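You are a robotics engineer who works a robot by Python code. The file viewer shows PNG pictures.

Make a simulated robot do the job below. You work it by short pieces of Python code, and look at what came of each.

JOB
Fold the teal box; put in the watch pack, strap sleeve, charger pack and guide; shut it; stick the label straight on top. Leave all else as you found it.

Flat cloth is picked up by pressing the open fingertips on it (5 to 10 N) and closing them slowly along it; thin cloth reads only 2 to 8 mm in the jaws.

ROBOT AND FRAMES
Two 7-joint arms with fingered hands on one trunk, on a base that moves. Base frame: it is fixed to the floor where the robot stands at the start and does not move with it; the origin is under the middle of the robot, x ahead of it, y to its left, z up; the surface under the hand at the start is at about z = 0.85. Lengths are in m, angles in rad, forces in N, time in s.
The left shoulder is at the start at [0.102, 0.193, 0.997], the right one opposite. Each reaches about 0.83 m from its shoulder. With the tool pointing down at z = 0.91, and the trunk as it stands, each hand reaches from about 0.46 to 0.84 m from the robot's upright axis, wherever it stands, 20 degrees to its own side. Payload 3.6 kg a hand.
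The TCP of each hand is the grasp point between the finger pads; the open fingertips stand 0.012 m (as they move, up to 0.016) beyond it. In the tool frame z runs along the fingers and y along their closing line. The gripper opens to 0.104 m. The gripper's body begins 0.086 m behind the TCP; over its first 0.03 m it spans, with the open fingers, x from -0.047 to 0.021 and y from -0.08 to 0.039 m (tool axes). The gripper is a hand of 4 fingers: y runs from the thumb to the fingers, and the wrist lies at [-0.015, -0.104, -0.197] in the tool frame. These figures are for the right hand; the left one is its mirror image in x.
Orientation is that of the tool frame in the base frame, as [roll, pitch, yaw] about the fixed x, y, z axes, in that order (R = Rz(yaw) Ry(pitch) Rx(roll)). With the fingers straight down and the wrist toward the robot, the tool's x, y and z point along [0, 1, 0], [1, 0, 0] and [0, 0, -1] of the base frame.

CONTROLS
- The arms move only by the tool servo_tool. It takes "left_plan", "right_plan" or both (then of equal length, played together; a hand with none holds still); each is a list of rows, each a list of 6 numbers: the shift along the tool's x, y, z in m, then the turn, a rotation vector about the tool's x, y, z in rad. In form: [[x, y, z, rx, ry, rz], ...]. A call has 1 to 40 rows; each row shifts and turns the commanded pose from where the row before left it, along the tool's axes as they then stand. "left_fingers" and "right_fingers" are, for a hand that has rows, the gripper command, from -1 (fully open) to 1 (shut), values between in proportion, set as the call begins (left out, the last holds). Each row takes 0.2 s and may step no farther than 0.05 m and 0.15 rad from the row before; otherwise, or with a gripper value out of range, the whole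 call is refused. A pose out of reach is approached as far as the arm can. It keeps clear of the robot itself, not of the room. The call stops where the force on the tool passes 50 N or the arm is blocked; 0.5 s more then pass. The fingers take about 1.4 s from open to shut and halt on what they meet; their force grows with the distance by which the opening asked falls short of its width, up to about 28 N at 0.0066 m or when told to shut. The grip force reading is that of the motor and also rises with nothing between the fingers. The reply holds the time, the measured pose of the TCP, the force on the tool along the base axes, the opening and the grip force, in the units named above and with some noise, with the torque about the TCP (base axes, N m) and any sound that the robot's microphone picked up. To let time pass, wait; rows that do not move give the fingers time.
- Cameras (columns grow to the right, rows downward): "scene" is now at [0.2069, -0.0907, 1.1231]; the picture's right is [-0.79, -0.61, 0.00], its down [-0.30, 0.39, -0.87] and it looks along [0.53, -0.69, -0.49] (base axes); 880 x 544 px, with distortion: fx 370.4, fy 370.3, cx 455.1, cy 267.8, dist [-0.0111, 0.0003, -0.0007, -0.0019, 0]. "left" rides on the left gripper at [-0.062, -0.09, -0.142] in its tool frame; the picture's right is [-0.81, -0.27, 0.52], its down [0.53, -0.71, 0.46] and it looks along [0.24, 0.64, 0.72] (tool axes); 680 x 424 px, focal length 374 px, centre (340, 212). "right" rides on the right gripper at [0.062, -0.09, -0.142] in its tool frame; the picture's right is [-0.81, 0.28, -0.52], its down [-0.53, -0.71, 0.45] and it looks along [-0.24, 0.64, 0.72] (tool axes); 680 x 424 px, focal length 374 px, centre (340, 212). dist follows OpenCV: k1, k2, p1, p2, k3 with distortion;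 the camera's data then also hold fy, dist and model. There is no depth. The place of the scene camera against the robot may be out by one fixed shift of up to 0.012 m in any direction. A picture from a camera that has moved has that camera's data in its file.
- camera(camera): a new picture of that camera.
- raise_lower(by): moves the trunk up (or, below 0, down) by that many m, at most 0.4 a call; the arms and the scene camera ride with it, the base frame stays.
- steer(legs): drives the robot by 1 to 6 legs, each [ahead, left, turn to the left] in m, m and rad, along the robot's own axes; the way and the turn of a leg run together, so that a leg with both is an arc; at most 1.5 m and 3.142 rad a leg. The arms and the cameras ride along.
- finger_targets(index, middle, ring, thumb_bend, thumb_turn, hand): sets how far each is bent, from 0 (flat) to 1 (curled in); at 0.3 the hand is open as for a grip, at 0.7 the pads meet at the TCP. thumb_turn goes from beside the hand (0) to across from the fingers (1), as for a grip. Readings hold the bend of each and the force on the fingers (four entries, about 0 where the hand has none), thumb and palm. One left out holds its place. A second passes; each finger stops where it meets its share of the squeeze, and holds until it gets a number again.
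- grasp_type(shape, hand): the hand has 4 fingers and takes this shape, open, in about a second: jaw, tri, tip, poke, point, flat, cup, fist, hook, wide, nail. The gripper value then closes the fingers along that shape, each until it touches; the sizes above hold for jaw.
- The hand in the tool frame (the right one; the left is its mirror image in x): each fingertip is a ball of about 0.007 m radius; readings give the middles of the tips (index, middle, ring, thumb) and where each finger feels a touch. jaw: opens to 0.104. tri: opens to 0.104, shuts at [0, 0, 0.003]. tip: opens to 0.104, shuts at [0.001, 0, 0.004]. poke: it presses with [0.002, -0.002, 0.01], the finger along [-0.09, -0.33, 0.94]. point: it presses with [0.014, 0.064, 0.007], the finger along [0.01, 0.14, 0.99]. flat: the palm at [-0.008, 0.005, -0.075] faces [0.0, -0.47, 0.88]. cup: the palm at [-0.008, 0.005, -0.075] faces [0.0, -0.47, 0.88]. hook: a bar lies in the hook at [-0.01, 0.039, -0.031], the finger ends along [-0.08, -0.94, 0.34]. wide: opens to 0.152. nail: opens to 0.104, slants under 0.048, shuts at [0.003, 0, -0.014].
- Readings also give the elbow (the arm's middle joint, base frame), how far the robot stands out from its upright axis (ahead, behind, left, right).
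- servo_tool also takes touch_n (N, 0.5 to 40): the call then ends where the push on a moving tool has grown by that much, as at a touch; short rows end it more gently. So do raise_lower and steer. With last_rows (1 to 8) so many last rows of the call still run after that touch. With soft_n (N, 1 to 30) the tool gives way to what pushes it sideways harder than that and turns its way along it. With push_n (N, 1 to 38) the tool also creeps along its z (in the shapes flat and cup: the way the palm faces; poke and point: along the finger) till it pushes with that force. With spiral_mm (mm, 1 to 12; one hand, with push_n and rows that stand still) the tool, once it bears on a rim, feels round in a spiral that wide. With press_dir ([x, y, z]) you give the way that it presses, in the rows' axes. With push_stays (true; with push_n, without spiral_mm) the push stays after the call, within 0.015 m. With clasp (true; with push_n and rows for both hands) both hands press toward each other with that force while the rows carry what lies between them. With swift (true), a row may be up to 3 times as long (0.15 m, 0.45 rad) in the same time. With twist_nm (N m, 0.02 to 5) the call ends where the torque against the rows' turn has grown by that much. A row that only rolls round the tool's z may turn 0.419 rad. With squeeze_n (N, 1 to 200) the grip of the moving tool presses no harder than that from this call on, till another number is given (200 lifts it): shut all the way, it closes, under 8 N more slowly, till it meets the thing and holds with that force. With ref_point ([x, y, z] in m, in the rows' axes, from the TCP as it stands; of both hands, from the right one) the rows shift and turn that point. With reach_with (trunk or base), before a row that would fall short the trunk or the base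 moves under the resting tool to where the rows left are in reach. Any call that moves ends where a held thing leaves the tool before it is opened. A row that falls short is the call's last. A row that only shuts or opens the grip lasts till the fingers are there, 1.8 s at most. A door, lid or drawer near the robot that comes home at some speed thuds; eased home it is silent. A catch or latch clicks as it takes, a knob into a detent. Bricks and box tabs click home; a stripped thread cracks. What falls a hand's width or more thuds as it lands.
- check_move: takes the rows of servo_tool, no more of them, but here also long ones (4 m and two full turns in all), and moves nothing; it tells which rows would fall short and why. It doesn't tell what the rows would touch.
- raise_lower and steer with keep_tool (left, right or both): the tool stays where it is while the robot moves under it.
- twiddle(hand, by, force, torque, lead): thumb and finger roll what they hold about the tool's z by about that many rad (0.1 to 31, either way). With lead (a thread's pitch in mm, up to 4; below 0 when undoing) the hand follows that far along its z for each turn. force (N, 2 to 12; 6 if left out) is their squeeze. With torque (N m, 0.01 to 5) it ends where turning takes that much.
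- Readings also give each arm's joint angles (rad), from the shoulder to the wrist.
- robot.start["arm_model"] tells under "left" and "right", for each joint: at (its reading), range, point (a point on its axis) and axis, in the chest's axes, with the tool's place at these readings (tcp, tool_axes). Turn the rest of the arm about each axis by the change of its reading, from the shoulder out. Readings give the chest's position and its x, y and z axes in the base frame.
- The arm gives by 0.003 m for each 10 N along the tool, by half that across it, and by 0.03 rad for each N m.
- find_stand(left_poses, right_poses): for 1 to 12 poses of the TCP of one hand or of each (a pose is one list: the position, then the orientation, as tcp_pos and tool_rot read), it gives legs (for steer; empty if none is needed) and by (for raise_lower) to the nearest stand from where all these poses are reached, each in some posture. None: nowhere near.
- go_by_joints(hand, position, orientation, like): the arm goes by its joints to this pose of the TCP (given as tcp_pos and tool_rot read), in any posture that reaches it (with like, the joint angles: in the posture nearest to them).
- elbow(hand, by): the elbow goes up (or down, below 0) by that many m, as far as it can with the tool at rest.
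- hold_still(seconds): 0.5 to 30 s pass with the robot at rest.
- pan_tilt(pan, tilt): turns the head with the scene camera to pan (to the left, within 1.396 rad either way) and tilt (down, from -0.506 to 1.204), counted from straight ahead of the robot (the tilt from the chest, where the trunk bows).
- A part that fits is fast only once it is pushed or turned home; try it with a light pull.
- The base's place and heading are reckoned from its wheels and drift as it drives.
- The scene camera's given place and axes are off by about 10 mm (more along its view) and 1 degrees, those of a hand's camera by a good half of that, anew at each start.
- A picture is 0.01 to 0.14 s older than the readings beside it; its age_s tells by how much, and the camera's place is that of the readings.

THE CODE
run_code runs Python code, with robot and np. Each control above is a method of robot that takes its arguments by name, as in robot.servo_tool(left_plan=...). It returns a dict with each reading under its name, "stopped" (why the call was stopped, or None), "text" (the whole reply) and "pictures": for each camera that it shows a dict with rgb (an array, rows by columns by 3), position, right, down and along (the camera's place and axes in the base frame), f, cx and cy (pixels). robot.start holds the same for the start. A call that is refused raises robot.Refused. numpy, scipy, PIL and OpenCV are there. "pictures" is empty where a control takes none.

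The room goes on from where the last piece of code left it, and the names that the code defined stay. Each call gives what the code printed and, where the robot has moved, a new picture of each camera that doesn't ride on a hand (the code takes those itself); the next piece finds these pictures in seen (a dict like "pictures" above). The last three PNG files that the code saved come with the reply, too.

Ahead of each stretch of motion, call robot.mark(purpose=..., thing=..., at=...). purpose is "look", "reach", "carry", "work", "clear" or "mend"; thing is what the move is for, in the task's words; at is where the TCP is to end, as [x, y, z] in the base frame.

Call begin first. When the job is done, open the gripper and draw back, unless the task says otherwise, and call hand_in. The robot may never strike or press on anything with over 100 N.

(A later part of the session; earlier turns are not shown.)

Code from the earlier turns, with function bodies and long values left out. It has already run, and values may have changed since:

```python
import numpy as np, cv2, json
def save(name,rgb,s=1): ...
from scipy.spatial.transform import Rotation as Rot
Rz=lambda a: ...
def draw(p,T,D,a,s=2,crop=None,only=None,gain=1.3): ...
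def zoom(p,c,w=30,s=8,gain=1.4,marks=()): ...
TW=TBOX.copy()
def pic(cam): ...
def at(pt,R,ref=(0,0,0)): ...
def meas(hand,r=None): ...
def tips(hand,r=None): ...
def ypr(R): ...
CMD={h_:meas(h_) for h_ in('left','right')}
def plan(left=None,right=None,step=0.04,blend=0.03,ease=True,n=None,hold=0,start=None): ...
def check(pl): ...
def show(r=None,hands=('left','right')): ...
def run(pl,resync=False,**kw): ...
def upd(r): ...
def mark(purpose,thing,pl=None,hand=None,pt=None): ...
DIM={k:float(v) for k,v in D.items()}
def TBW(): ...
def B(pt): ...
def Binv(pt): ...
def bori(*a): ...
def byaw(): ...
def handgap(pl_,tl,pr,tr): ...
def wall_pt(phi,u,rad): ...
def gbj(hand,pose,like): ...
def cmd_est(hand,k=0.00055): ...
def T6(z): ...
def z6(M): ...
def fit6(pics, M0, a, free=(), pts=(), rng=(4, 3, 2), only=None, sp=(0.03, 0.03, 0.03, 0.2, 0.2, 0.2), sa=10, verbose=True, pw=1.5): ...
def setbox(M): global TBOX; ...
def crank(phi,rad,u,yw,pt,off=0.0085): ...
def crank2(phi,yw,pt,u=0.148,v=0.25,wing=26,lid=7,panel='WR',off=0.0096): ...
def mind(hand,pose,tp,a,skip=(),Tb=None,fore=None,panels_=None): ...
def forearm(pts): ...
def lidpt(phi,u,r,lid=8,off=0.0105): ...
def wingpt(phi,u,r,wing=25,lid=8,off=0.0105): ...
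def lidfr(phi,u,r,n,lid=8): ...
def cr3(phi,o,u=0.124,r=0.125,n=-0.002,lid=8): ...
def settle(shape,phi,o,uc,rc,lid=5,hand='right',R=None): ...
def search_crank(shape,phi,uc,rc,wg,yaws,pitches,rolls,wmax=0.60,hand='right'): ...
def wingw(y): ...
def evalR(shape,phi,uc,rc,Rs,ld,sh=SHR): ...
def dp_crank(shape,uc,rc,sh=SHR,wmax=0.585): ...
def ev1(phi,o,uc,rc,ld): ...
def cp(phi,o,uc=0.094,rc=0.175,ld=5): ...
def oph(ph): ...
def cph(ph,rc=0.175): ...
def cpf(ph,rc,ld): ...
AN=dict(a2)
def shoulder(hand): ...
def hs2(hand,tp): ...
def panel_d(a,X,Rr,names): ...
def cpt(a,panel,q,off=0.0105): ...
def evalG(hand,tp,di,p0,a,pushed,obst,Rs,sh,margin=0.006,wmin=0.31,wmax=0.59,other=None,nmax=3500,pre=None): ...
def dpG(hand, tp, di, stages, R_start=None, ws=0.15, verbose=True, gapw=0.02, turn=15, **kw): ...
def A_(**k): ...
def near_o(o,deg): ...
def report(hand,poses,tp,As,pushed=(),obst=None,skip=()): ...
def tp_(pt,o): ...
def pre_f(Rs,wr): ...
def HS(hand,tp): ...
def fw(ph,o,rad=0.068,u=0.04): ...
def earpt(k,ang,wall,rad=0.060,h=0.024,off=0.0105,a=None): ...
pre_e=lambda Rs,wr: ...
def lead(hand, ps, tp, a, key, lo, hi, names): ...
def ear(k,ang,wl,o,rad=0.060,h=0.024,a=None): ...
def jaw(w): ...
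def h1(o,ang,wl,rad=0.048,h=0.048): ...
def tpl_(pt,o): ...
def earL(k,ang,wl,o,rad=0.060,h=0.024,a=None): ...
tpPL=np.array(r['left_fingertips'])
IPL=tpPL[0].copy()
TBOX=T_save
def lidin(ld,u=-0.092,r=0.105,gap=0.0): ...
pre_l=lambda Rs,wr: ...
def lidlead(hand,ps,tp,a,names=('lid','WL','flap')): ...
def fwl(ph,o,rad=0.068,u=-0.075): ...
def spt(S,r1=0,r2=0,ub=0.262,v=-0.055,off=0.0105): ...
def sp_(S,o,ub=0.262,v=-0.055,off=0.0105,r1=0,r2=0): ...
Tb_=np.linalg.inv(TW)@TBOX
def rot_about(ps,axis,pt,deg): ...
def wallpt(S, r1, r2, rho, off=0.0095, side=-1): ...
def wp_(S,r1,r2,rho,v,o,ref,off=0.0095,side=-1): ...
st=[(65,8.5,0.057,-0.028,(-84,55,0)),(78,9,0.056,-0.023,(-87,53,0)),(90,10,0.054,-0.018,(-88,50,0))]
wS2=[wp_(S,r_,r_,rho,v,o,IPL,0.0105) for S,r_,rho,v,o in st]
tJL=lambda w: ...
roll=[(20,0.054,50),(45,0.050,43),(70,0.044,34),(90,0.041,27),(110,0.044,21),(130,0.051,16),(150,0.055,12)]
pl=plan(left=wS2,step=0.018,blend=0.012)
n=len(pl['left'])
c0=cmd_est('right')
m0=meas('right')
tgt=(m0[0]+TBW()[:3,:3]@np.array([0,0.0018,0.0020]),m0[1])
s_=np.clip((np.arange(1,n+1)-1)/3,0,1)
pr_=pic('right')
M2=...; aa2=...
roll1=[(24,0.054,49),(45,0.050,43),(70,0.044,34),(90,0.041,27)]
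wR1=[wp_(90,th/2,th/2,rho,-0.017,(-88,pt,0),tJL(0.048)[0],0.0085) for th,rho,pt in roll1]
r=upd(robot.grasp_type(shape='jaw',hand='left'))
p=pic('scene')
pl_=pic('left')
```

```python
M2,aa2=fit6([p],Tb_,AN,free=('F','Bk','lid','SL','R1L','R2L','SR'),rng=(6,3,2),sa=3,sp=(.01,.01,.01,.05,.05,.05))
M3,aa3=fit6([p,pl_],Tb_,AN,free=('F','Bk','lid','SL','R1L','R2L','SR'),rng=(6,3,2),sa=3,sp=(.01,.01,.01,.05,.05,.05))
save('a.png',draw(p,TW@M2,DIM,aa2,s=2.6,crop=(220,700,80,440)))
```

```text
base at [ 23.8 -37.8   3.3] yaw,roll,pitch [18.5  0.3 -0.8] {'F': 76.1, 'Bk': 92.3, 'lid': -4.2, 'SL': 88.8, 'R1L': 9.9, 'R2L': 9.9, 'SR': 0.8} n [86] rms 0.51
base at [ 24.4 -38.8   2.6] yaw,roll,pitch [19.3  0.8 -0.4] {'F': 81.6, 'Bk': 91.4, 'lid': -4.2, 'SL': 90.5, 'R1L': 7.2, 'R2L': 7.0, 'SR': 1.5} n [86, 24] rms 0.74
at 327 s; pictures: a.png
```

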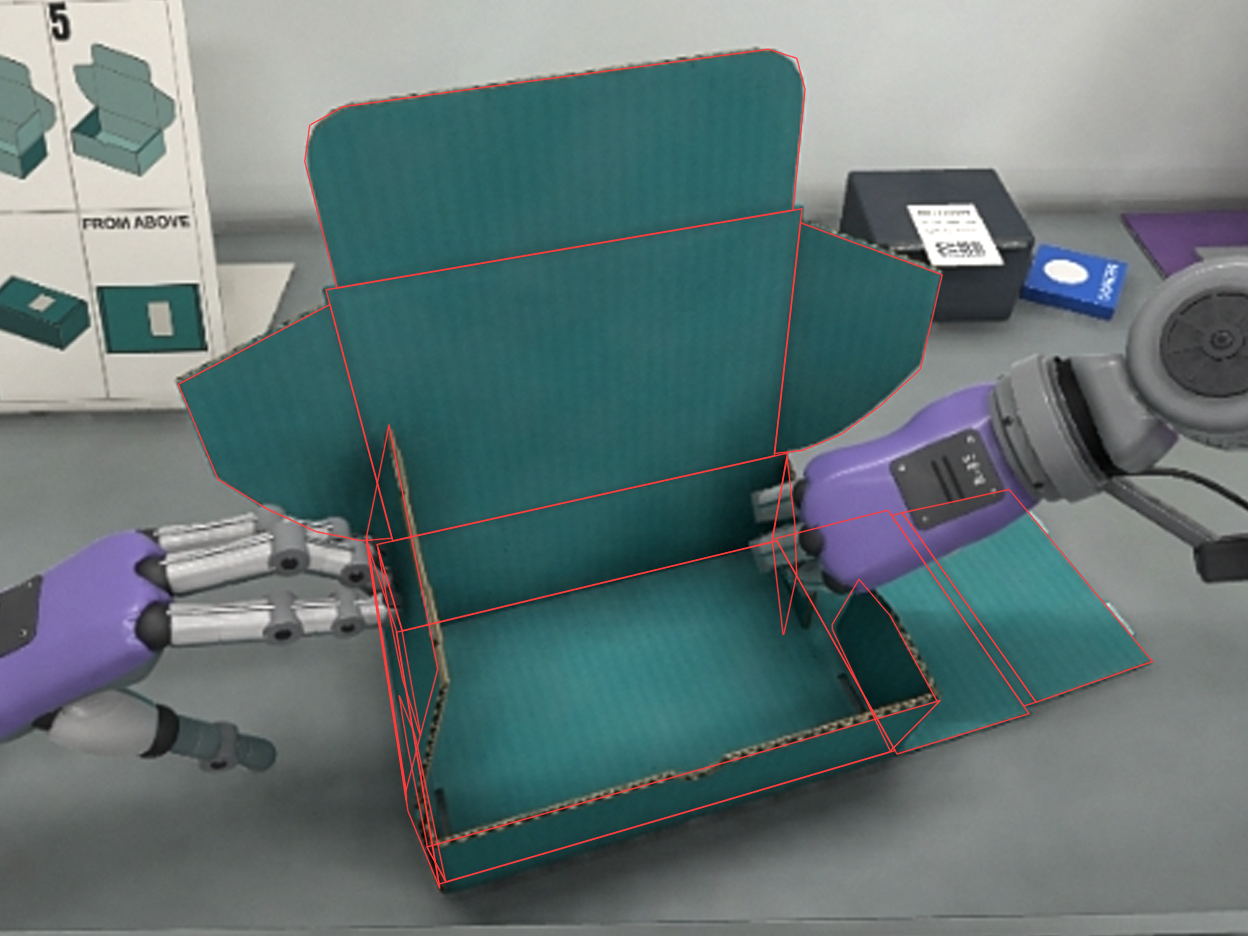

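```python
def lerp_pose(a_,b_,s):
    return (a_[0]+(b_[0]-a_[0])*s, a_[1]@Rot.from_rotvec(Rot.from_matrix(a_[1].T@b_[1]).as_rotvec()*s).as_matrix())
dv=TBW()[:3,:3]@np.array([0,0.002,0])
wR1=[(a_+dv,b_) for a_,b_ in wR1]
rows=[lerp_pose(CMD['left'],wR1[0],s) for s in (0.2,0.47,0.74,1.0)]
rest=plan(left=wR1[1:],step=0.014,blend=0.008,ease=False,start={'left':wR1[0]})['left']
pl={'left':rows+rest}; check(pl)
r=run(pl,left_fingers=0.077); show(r)
p=pic('scene'); pl_=pic('left'); pr_=pic('right')
print(Binv(tips('left'))*1000)
a=A_(R1L=45,R2L=45,SL=90,F=80)
save('a.png',draw(p,TBOX,DIM,a,s=3.5,crop=(260,620,180,440)))
save('b.png',draw(pl_,TBOX,DIM,a,s=1.6)); save('c.png',draw(pr_,TBOX,DIM,a,s=1.6))
```

```text
left 14 every row is in reach | left fingertips at the last pose, as now bent (base frame): [[0.476, -0.309, 0.953], [0.483, -0.325, 0.955], [0.493, -0.337, 0.958], [0.565, -0.255, 0.903]]
t 329.8 stopped: None {'left_touch': [None, [0.0094, 0.0291, 0.0121], None, None], 'right_touch': [[0.0081, 0.0014, 0.0042], [-0.0077, -0.0024, 0.0019], [-0.0267, -0.0064, -0.0017], [-0.0006, -0.0037, 0.0022]], "left joints allow a turn about the tool's z of": [2.967, -2.094]}
  left tcp [-69.6 -81.1  83. ] cmd err [-0.5 -2.   0.7] ypr [-69.1  27.3   0.1] F [-0.   0.3  3.1] gap 0.0476 ff [0.1, 2.9, 0.0, 0.1, 0.1, 0.0] bend [0.51, 0.51, 0.52, 0.53, 1.0]
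     tips [[-40.5, -75.9, 93.4], [-46.8, -60.8, 92.9], [-53.8, -46.0, 97.3], [-94.6, -90.3, 66.1]] elbow [-389. -381.  169.] q [ 0.77  0.86 -0.52  1.99  1.65 -0.87 -0.8 ]
  right tcp [116.8  24.4  49.1] cmd err [ 1.4  1.4 -1.1] ypr [120.8   0.3 -37.7] F [ 1.3  0.7 -0.5] gap 0.0001 ff [17.6, 4.7, 3.6, 0.1, 26.8, 0.0] bend [0.69, 0.71, 0.72, 0.68, 1.0]
     tips [[113.1, 19.7, 40.1], [109.5, 31.7, 52.7], [107.6, 43.4, 66.6], [122.7, 28.7, 46.4]] elbow [ 427. -253.  213.] q [ 1.23  0.82 -0.94  1.62  1.76 -1.   -1.84]
[[ -73.465   -16.158    93.3837]
 [ -74.6537    0.2085   92.9177]
 [ -76.526    16.4377   97.2729]
 [-129.3385  -12.6452   66.1076]]
at 330 s; pictures: scene, a.png, b.png, c.png
```

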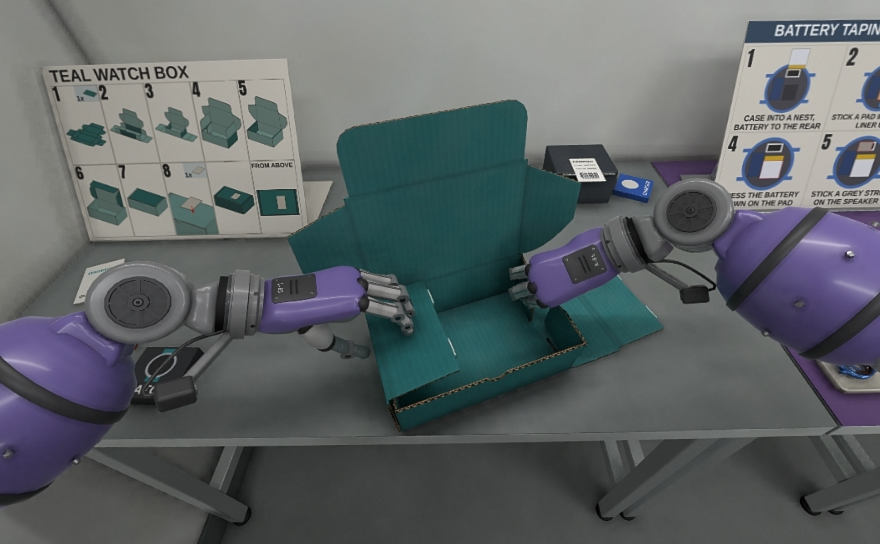

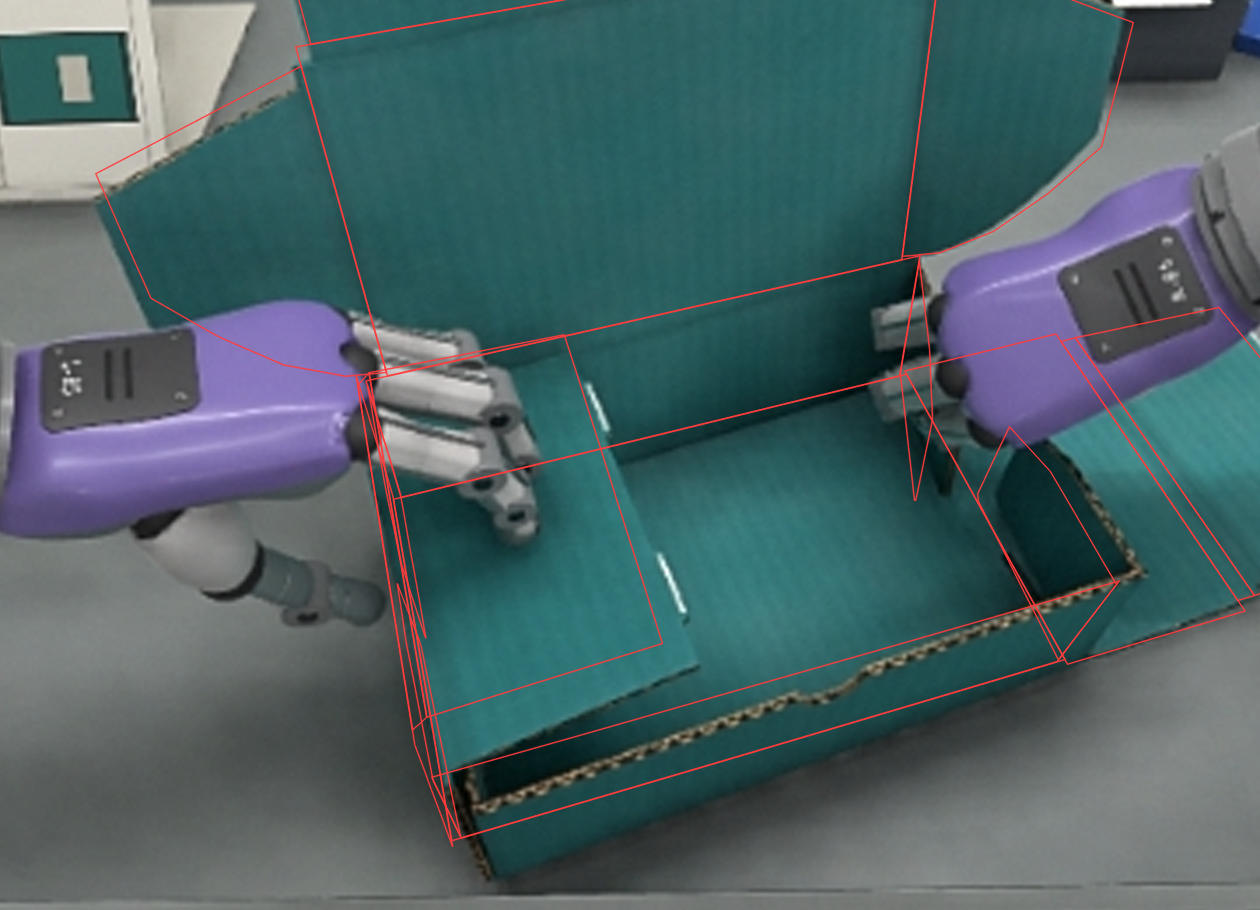

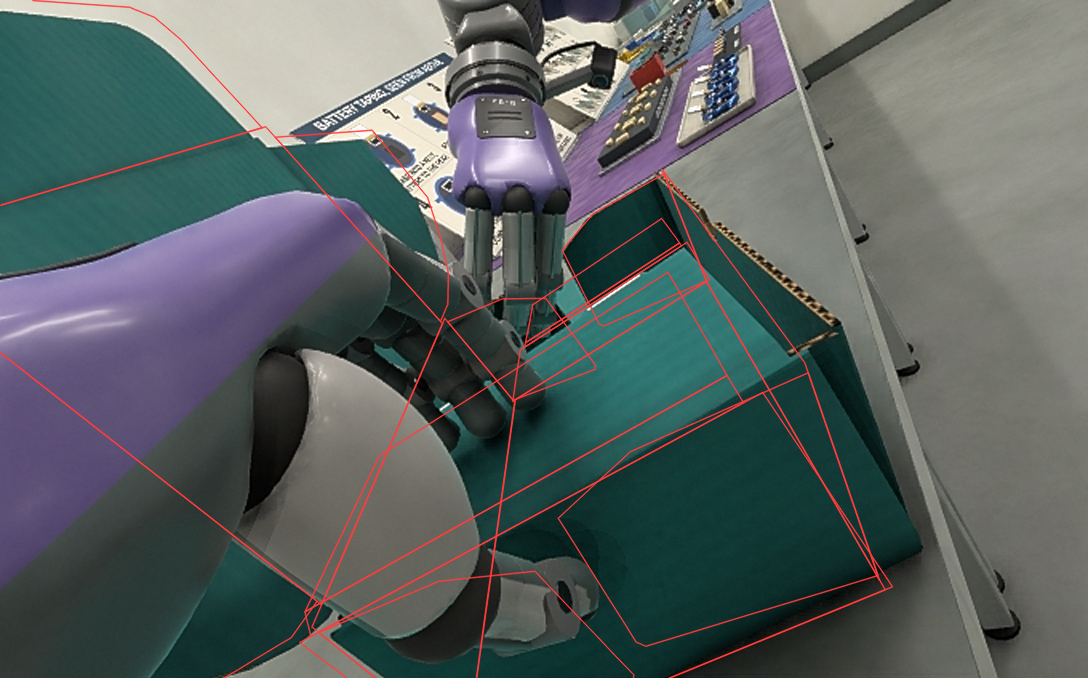

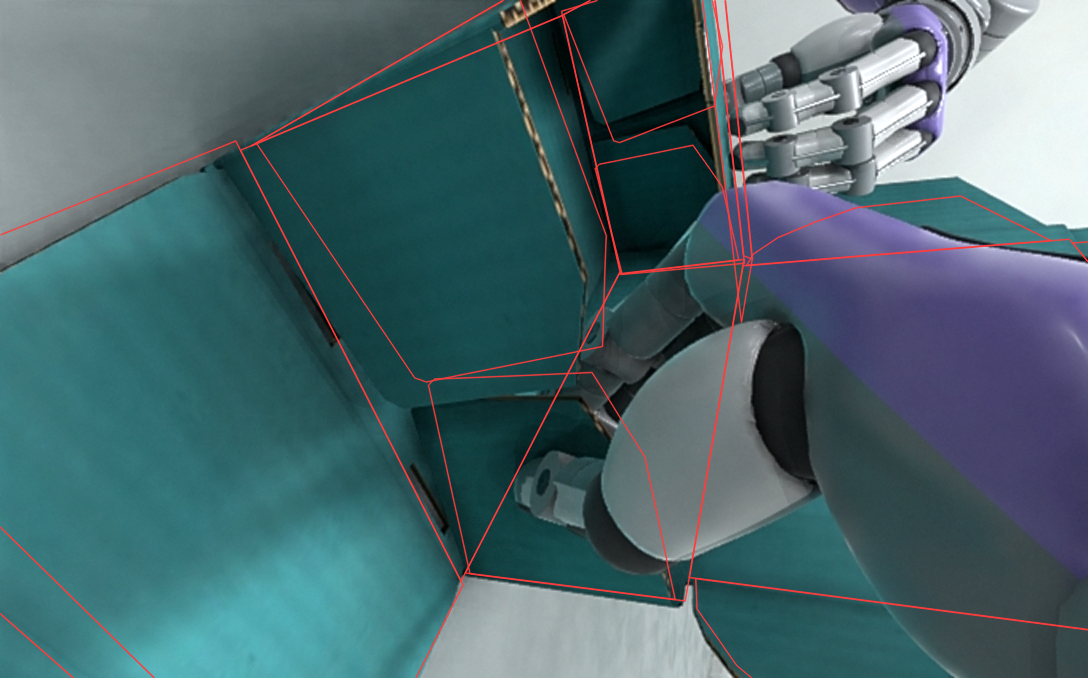

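```python
def pivot(Tb,deg,pt=(0.115,0.0764)):
    P_=np.eye(4); P_[:2,3]=pt; Q=np.eye(4); Q[:3,:3]=Rz(np.radians(deg)); return Tb@P_@Q@np.linalg.inv(P_)
a=A_(R1L=45,R2L=43,SL=90,F=80,FR=91,BR=103)
M2,aa2=fit6([p],pivot(Tb_,4.3),a,free=('F','Bk','lid','SL','R1L','R2L'),rng=(6,3,2),sa=3,sp=(.01,.01,.001,.05,.005,.005))
M3,aa3=fit6([p,pl_,pr_],M2,aa2,free=('F','Bk','lid','SL','R1L','R2L'),rng=(5,3,2),sa=3,sp=(.01,.01,.01,.05,.05,.05))
save('a.png',draw(p,TW@M2,DIM,aa2,s=3.5,crop=(280,680,180,450)))
save('b.png',draw(pl_,TW@M3,DIM,aa3,s=2,crop=(150,680,50,424)))
save('c.png',zoom(pl_,(490,230),w=70,s=7))
```

```text
base at [ 31.8 -42.8   2. ] yaw,roll,pitch [22.2 -0.3  0.1] {'F': 79.5, 'Bk': 90.5, 'lid': -2.2, 'SL': 89.6, 'R1L': 45.8, 'R2L': 43.4} n [89] rms 0.62
base at [ 31.3 -42.    1.3] yaw,roll,pitch [22.2 -0.1 -0.2] {'F': 78.7, 'Bk': 91.0, 'lid': -3.4, 'SL': 90.2, 'R1L': 45.6, 'R2L': 42.4} n [90, 28, 20] rms 0.79
at 330 s; pictures: a.png, b.png, c.png
```

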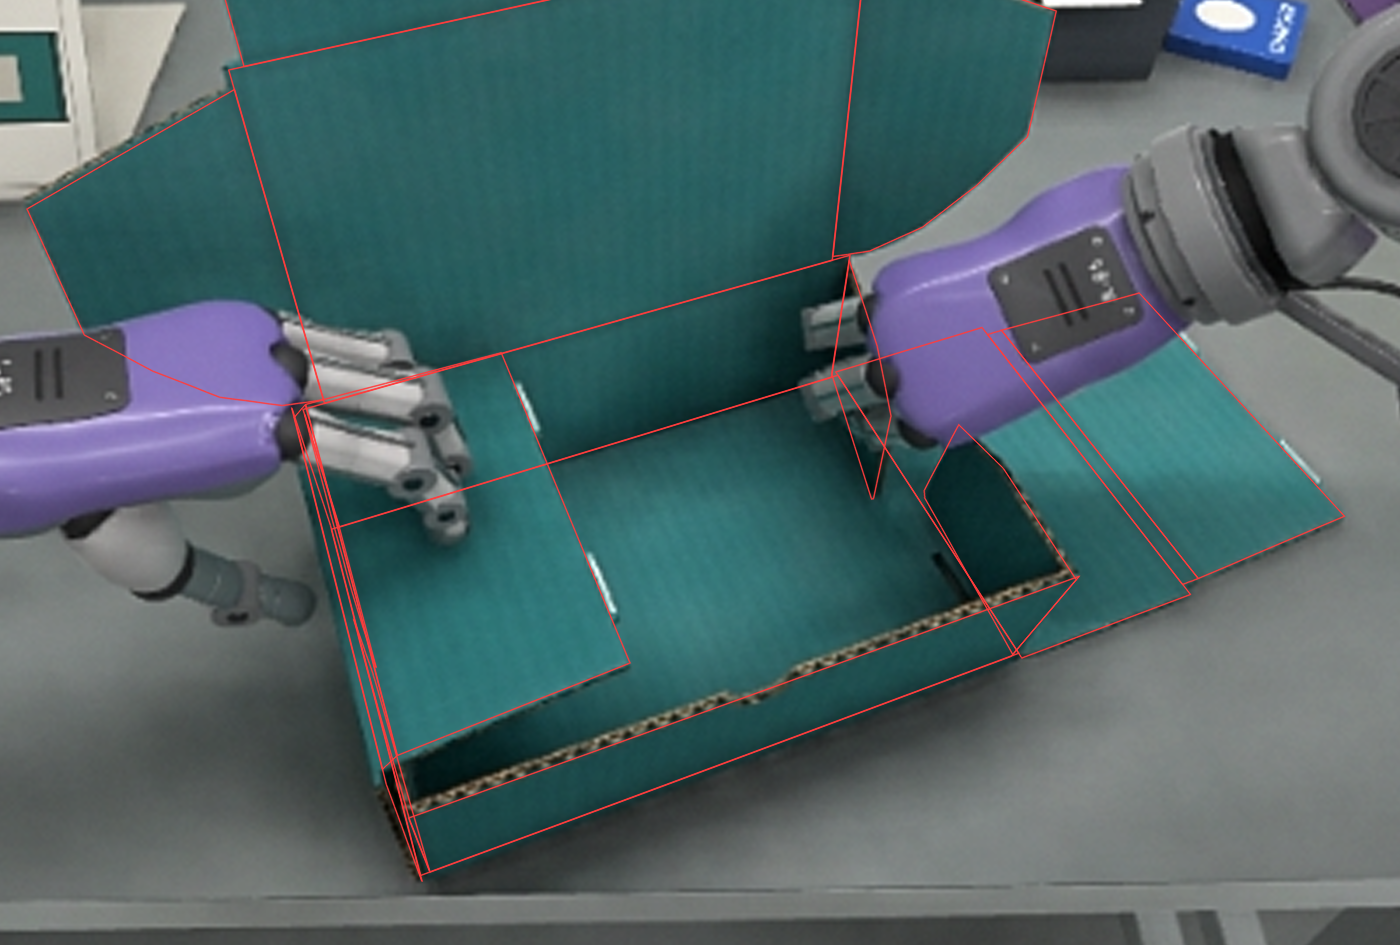

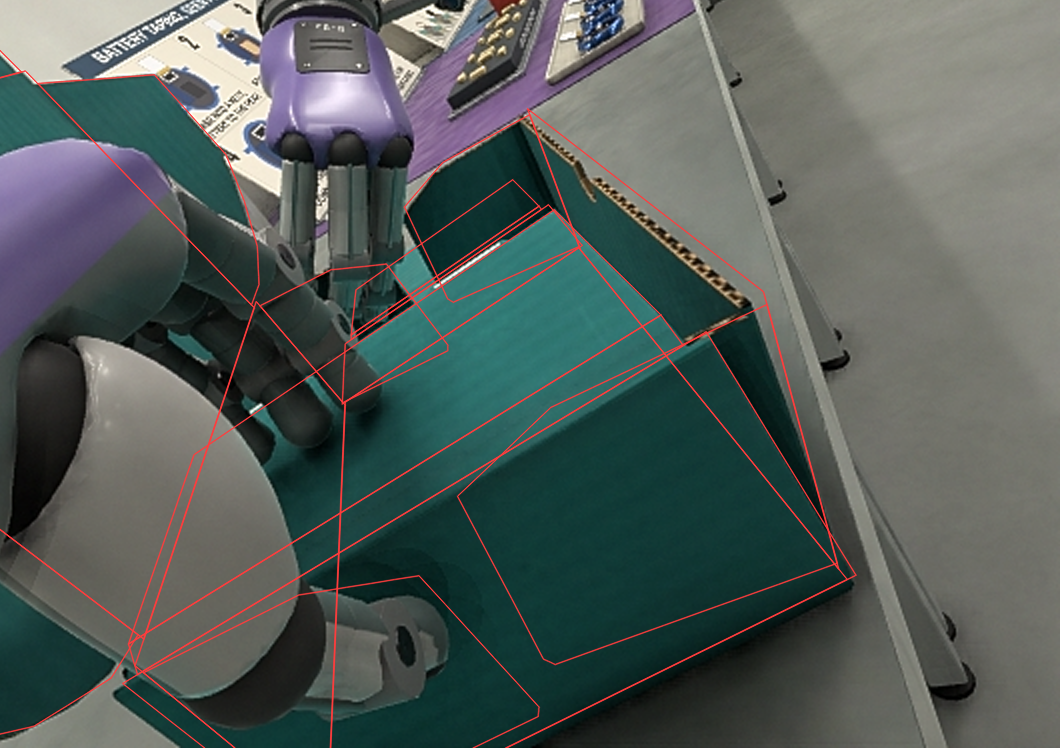

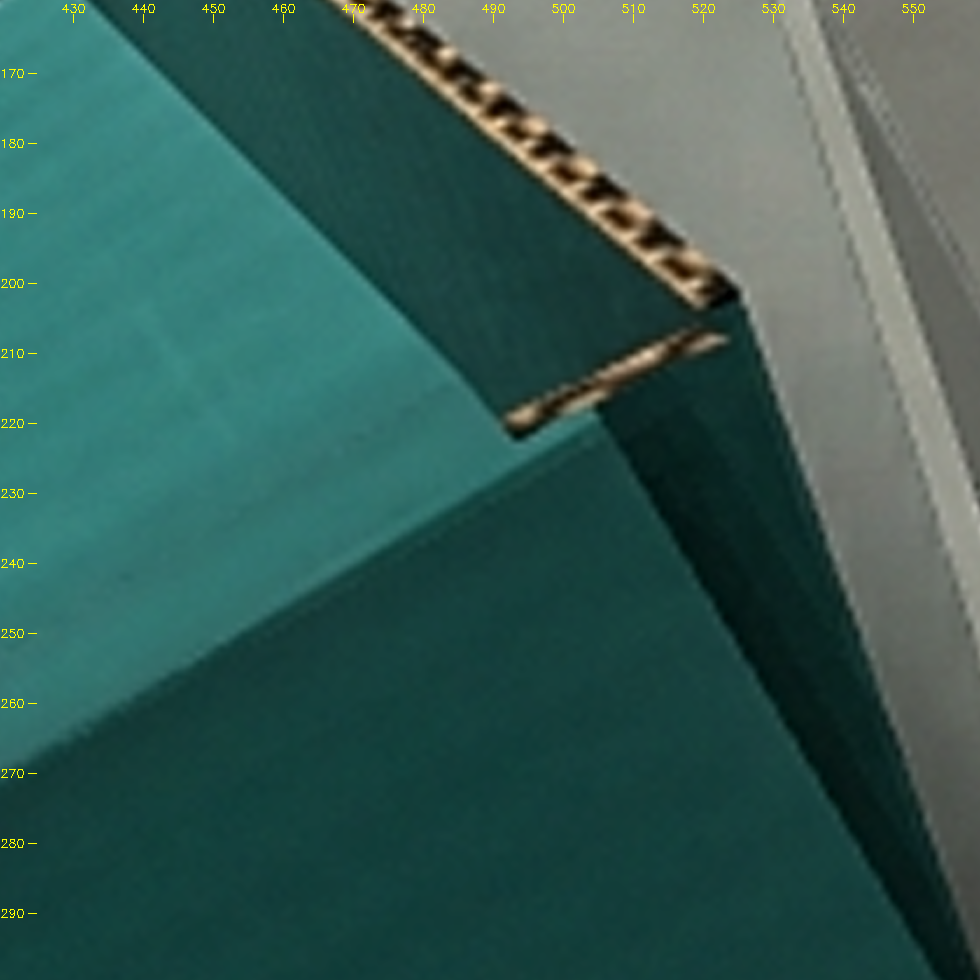

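```python
setbox(T6((z6(M2)+z6(M3))/2)); Tb_=np.linalg.inv(TW)@TBOX
AN.update(F=79.5,Bk=91,lid=-3,SL=90,R1L=45,R2L=44,FR=91,BR=103)
print(Binv(tips('left'))*1000, ypr(TBW()[:3,:3].T@meas('left')[1]))
roll2=[(110,0.044,21),(130,0.050,16),(150,0.054,12)]
wR2=[wp_(90,th/2,th/2,rho,-0.008,(-90,pt,0),tJL(0.048)[0],0.0085) for th,rho,pt in roll2]
wR2=[(a_+TBW()[:3,:3]@np.array([0.0008,0,0]),b_) for a_,b_ in wR2]
for ps in [CMD['left']]+wR2: print((Binv(tJL(0.048)@ps[1].T+ps[0])*1000).round().tolist())
pl=plan(left=wR2,step=0.012,blend=0.008); check(pl)
mark('work','teal box: roll left inner wall over',pl,'left')
r=run(pl); show(r)
p=pic('scene'); pl_=pic('left'); pr_=pic('right')
print(Binv(tips('left'))*1000)
a=A_(R1L=75,R2L=75,SL=90,F=86)
save('a.png',draw(p,TBOX,DIM,a,s=3.5,crop=(280,680,180,450)))
save('b.png',draw(pl_,TBOX,DIM,a,s=1.6)); save('c.png',draw(pr_,TBOX,DIM,a,s=1.6))
```

```text
[[ -79.3816   -3.8182   93.3837]
 [ -79.5282   12.5907   92.9177]
 [ -80.3657   28.9061   97.2729]
 [-134.9191    3.2369   66.1076]] [-91.3  27.3   0.1]
[[-78.0, -3.0, 93.0], [-77.0, 14.0, 93.0], [-78.0, 30.0, 97.0], [-134.0, 5.0, 65.0]]
[[-67.0, -8.0, 76.0], [-67.0, 9.0, 76.0], [-68.0, 25.0, 80.0], [-126.0, -2.0, 55.0]]
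[[-67.0, -8.0, 57.0], [-67.0, 9.0, 57.0], [-67.0, 25.0, 61.0], [-128.0, -2.0, 40.0]]
[[-76.0, -8.0, 38.0], [-76.0, 9.0, 38.0], [-76.0, 25.0, 43.0], [-138.0, -2.0, 26.0]]
left 10 every row is in reach | left fingertips at the last pose, as now bent (base frame): [[0.489, -0.294, 0.888], [0.499, -0.308, 0.888], [0.509, -0.32, 0.892], [0.542, -0.262, 0.876]]
t 332.5 stopped: None {'left_touch': [[-0.006, 0.0256, 0.0068], [0.0112, 0.0263, 0.0063], None, None], 'right_touch': [[0.008, 0.0025, 0.0039], [-0.0104, -0.0017, 0.001], [-0.0255, -0.0064, -0.0026], [0.0001, -0.0029, 0.0034]], "left joints allow a turn about the tool's z of": [3.142, -2.443]}
  left tcp [-69.2 -85.9  35.6] cmd err [-2.4 -1.3 -0.3] ypr [-67.8  12.   -0.1] F [1.6 0.5 2.2] gap 0.0466 ff [1.0, 1.1, 0.0, 0.1, 0.0, 0.0] bend [0.51, 0.51, 0.52, 0.53, 1.0]
     tips [[-37.2, -79.5, 37.7], [-45.4, -64.5, 37.6], [-51.6, -49.4, 42.1], [-97.2, -97.1, 26.3]] elbow [-382. -357.  173.] q [ 0.89  0.82 -0.7   1.99  1.34 -0.98 -0.53]
  right tcp [116.8  24.4  49.2] cmd err [ 1.4  1.4 -1. ] ypr [120.7   0.4 -37.7] F [ 1.4 -0.1 -0.4] gap 0.0001 ff [19.2, 3.3, 4.3, 0.0, 27.7, 0.0] bend [0.7, 0.71, 0.72, 0.68, 1.0]
     tips [[113.2, 19.3, 41.9], [109.4, 32.1, 53.7], [109.1, 43.9, 67.3], [122.7, 28.7, 46.5]] elbow [ 426. -251.  217.] q [ 1.22  0.81 -0.94  1.62  1.76 -1.   -1.85]
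[[ -77.6887   -8.3844   37.7231]
 [ -79.603     8.6162   37.6042]
 [ -79.6319   24.9207   42.0789]
 [-139.8777   -2.0719   26.3279]]
at 332 s; pictures: scene, a.png, b.png, c.png
```

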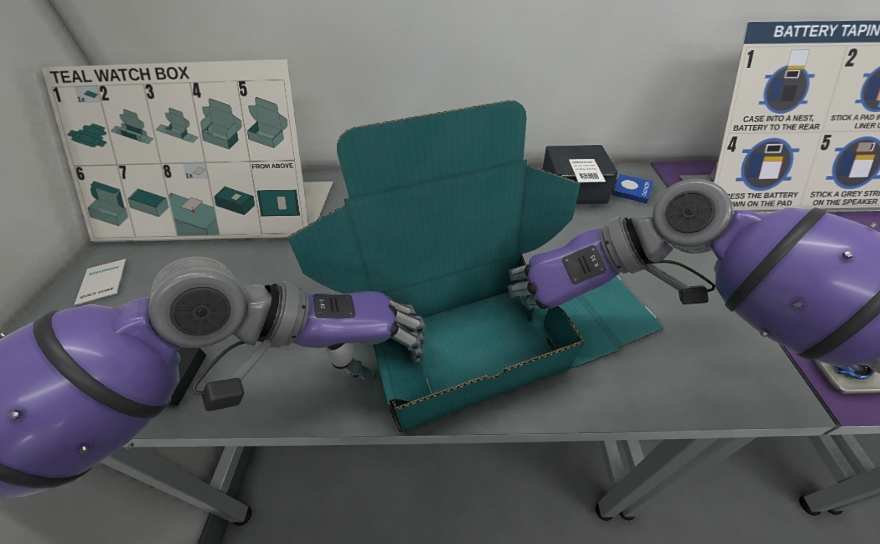

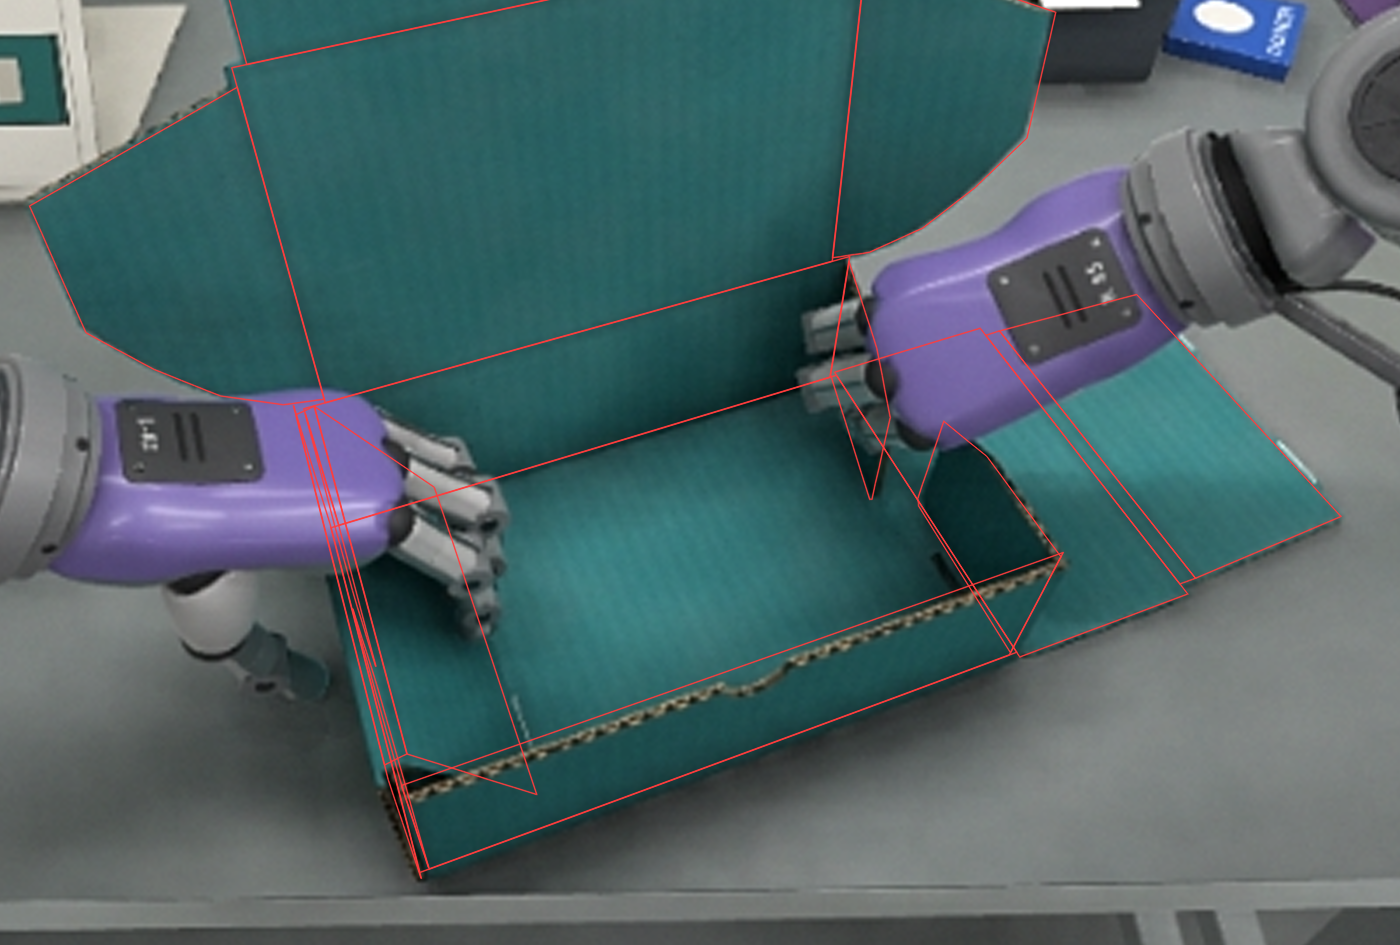

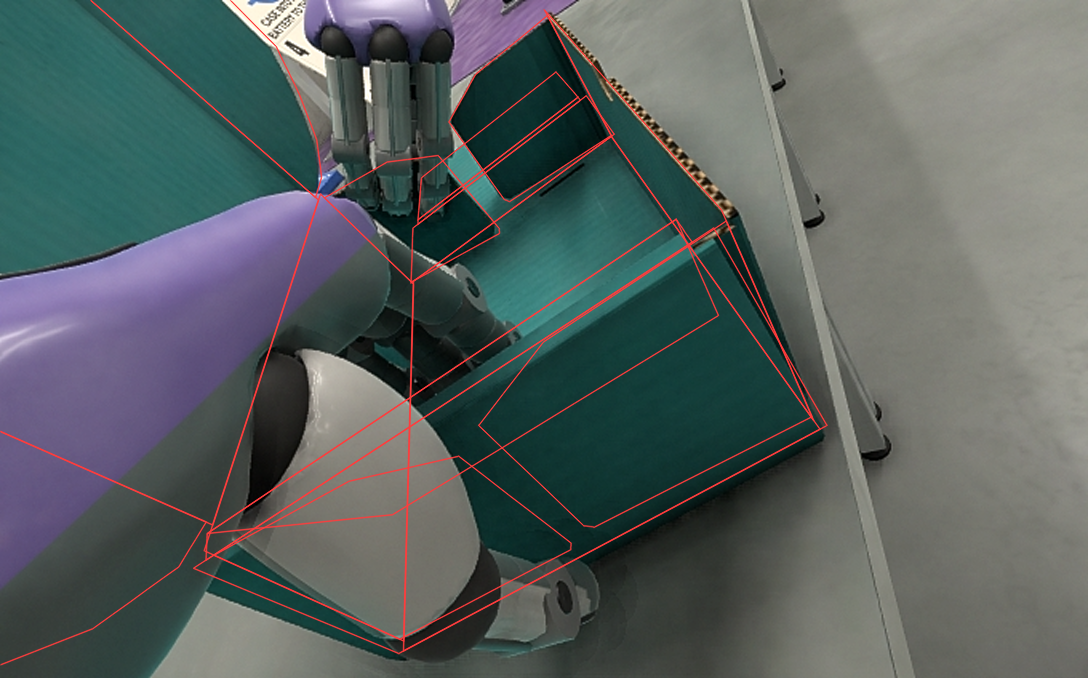

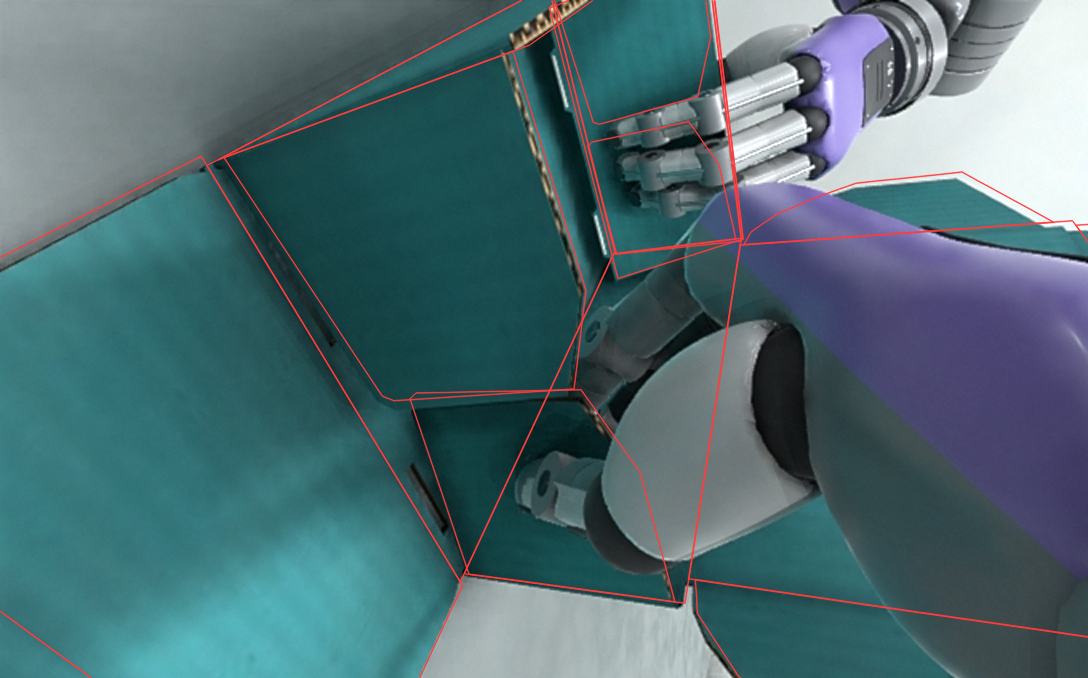

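```python
tg=at(B((-0.1140,-0.003,0.029)),bori(-90,8,0))
print(Binv(CMD['left'][0])*1000, (Binv(tJL(0.0105)@tg[1].T+tg[0])*1000).round(1))
rows=[lerp_pose(CMD['left'],tg,s) for s in (0.25,0.55,0.85,1,1,1,1)]
mark('work','teal box: press left inner wall into its slots',{'left':rows},'left')
r=run({'left':rows},left_fingers=1,squeeze_n=14); show(r); print(r['text'][-900:])
p=pic('scene'); pl_=pic('left'); pr_=pic('right')
print(Binv(tips('left'))*1000)
a=A_(R1L=90,R2L=90,SL=90,F=88)
save('a.png',draw(p,TBOX,DIM,a,s=3.5,crop=(280,680,180,450)))
save('b.png',draw(pl_,TBOX,DIM,a,s=1.6)); save('c.png',zoom(pr_,(390,90),w=90,s=5))
```

```text
[-107.0486   -2.       35.8931] [[-101.3   -9.    26.7]
 [-101.3    8.    26.7]
 [-100.9   24.    30.8]
 [-126.7   -3.    24.2]]
t 334.4 stopped: None {'left_mean force': [-0.59, -1.13, 1.95], 'left_touch': [[-0.0062, 0.0253, 0.0051], [0.0105, 0.0256, 0.0048], [0.0269, 0.0238, 0.0021], None], 'right_mean force': [-0.32, -0.1, 0.61], 'right_touch': [[0.0069, 0.0025, 0.0037], [-0.0103, -0.0014, 0.0019], [-0.025, -0.0063, -0.0023], [-0.0005, -0.0035, 0.0031]], "left joints allow a turn about the tool's z of": [3.142, -1.92]}
  left tcp [-74.4 -89.8  28.4] cmd err [-1.5 -1.6 -0.6] ypr [-67.7   8.1   0.1] F [1.8 1.6 2.1] gap 0.0339 ff [0.7, 0.6, 0.9, 0.1, 0.2, 0.1] bend [0.51, 0.51, 0.53, 0.65, 1.0]
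     tips [[-43.1, -83.4, 29.0], [-48.6, -67.3, 29.8], [-57.3, -54.0, 32.3], [-87.6, -96.3, 22.6]] elbow [-384. -352.  174.] q [ 0.91  0.82 -0.73  1.99  1.29 -1.03 -0.49]
  right tcp [116.7  24.2  49.4] cmd err [ 1.3  1.2 -0.8] ypr [121.    0.3 -37.6] F [-0.4 -0.3  0.8] gap 0.0001 ff [18.3, 4.5, 5.2, 0.1, 27.9, 0.1] bend [0.7, 0.71, 0.72, 0.68, 1.0]
     tips [[114.2, 19.8, 43.0], [109.3, 31.9, 53.9], [108.8, 43.7, 67.5], [122.5, 28.5, 46.7]] elbow [ 426. -251.  217.] q [ 1.22  0.81 -0.94  1.62  1.76 -1.   -1.85]
: [0.0, 0.0, 0.02]
right_finger_gap: 0.0001
right_grip_force: 28.2
right_shape: jaw
right_bend: [0.7, 0.71, 0.72, 0.68, 1.0]
right_finger forces: [18.3, 4.5, 5.2, 0.1, 27.9, 0.1]
right_fingertips: [[0.0059, 0.0044, 0.0036], [-0.011, 0.0024, 0.0028], [-0.0275, -0.0033, -0.0017], [0.0011, -0.0072, 0.0025]]
right_touch: [[0.0069, 0.0025, 0.0037], [-0.0103, -0.0014, 0.0019], [-0.025, -0.0063, -0.0023], [-0.0005, -0.0035, 0.0031]]
right_joint angles: [1.223, 0.813, -0.941, 1.62, 1.758, -0.998, -1.85]
right_elbow: [-0.0015, -0.2414, 1.0675]
left joints allow a turn about the tool's z of: [3.142, -1.92]
trunk travel left (down, up): [-0.444, 0.092]
robot x, y, heading: [0.3141, 0.105, -1.273]
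stands out: [0.562, 0.26, 0.485, 0.481]
chest position: [0.3261, 0.0693, 1.2216]
chest axes: [[0.2697, -0.8738, -0.4046], [0.9555, 0.2949, 0.0001], [0.1192, -0.3867, 0.9145]]
head pan, tilt: [0.002, 0.799]
[[ -84.67     -9.7975   28.9895]
 [ -83.6104    7.2045   29.7688]
 [ -86.6319   22.7941   32.2914]
 [-130.7382   -4.9116   22.5775]]
at 334 s; pictures: scene, a.png, b.png, c.png
```

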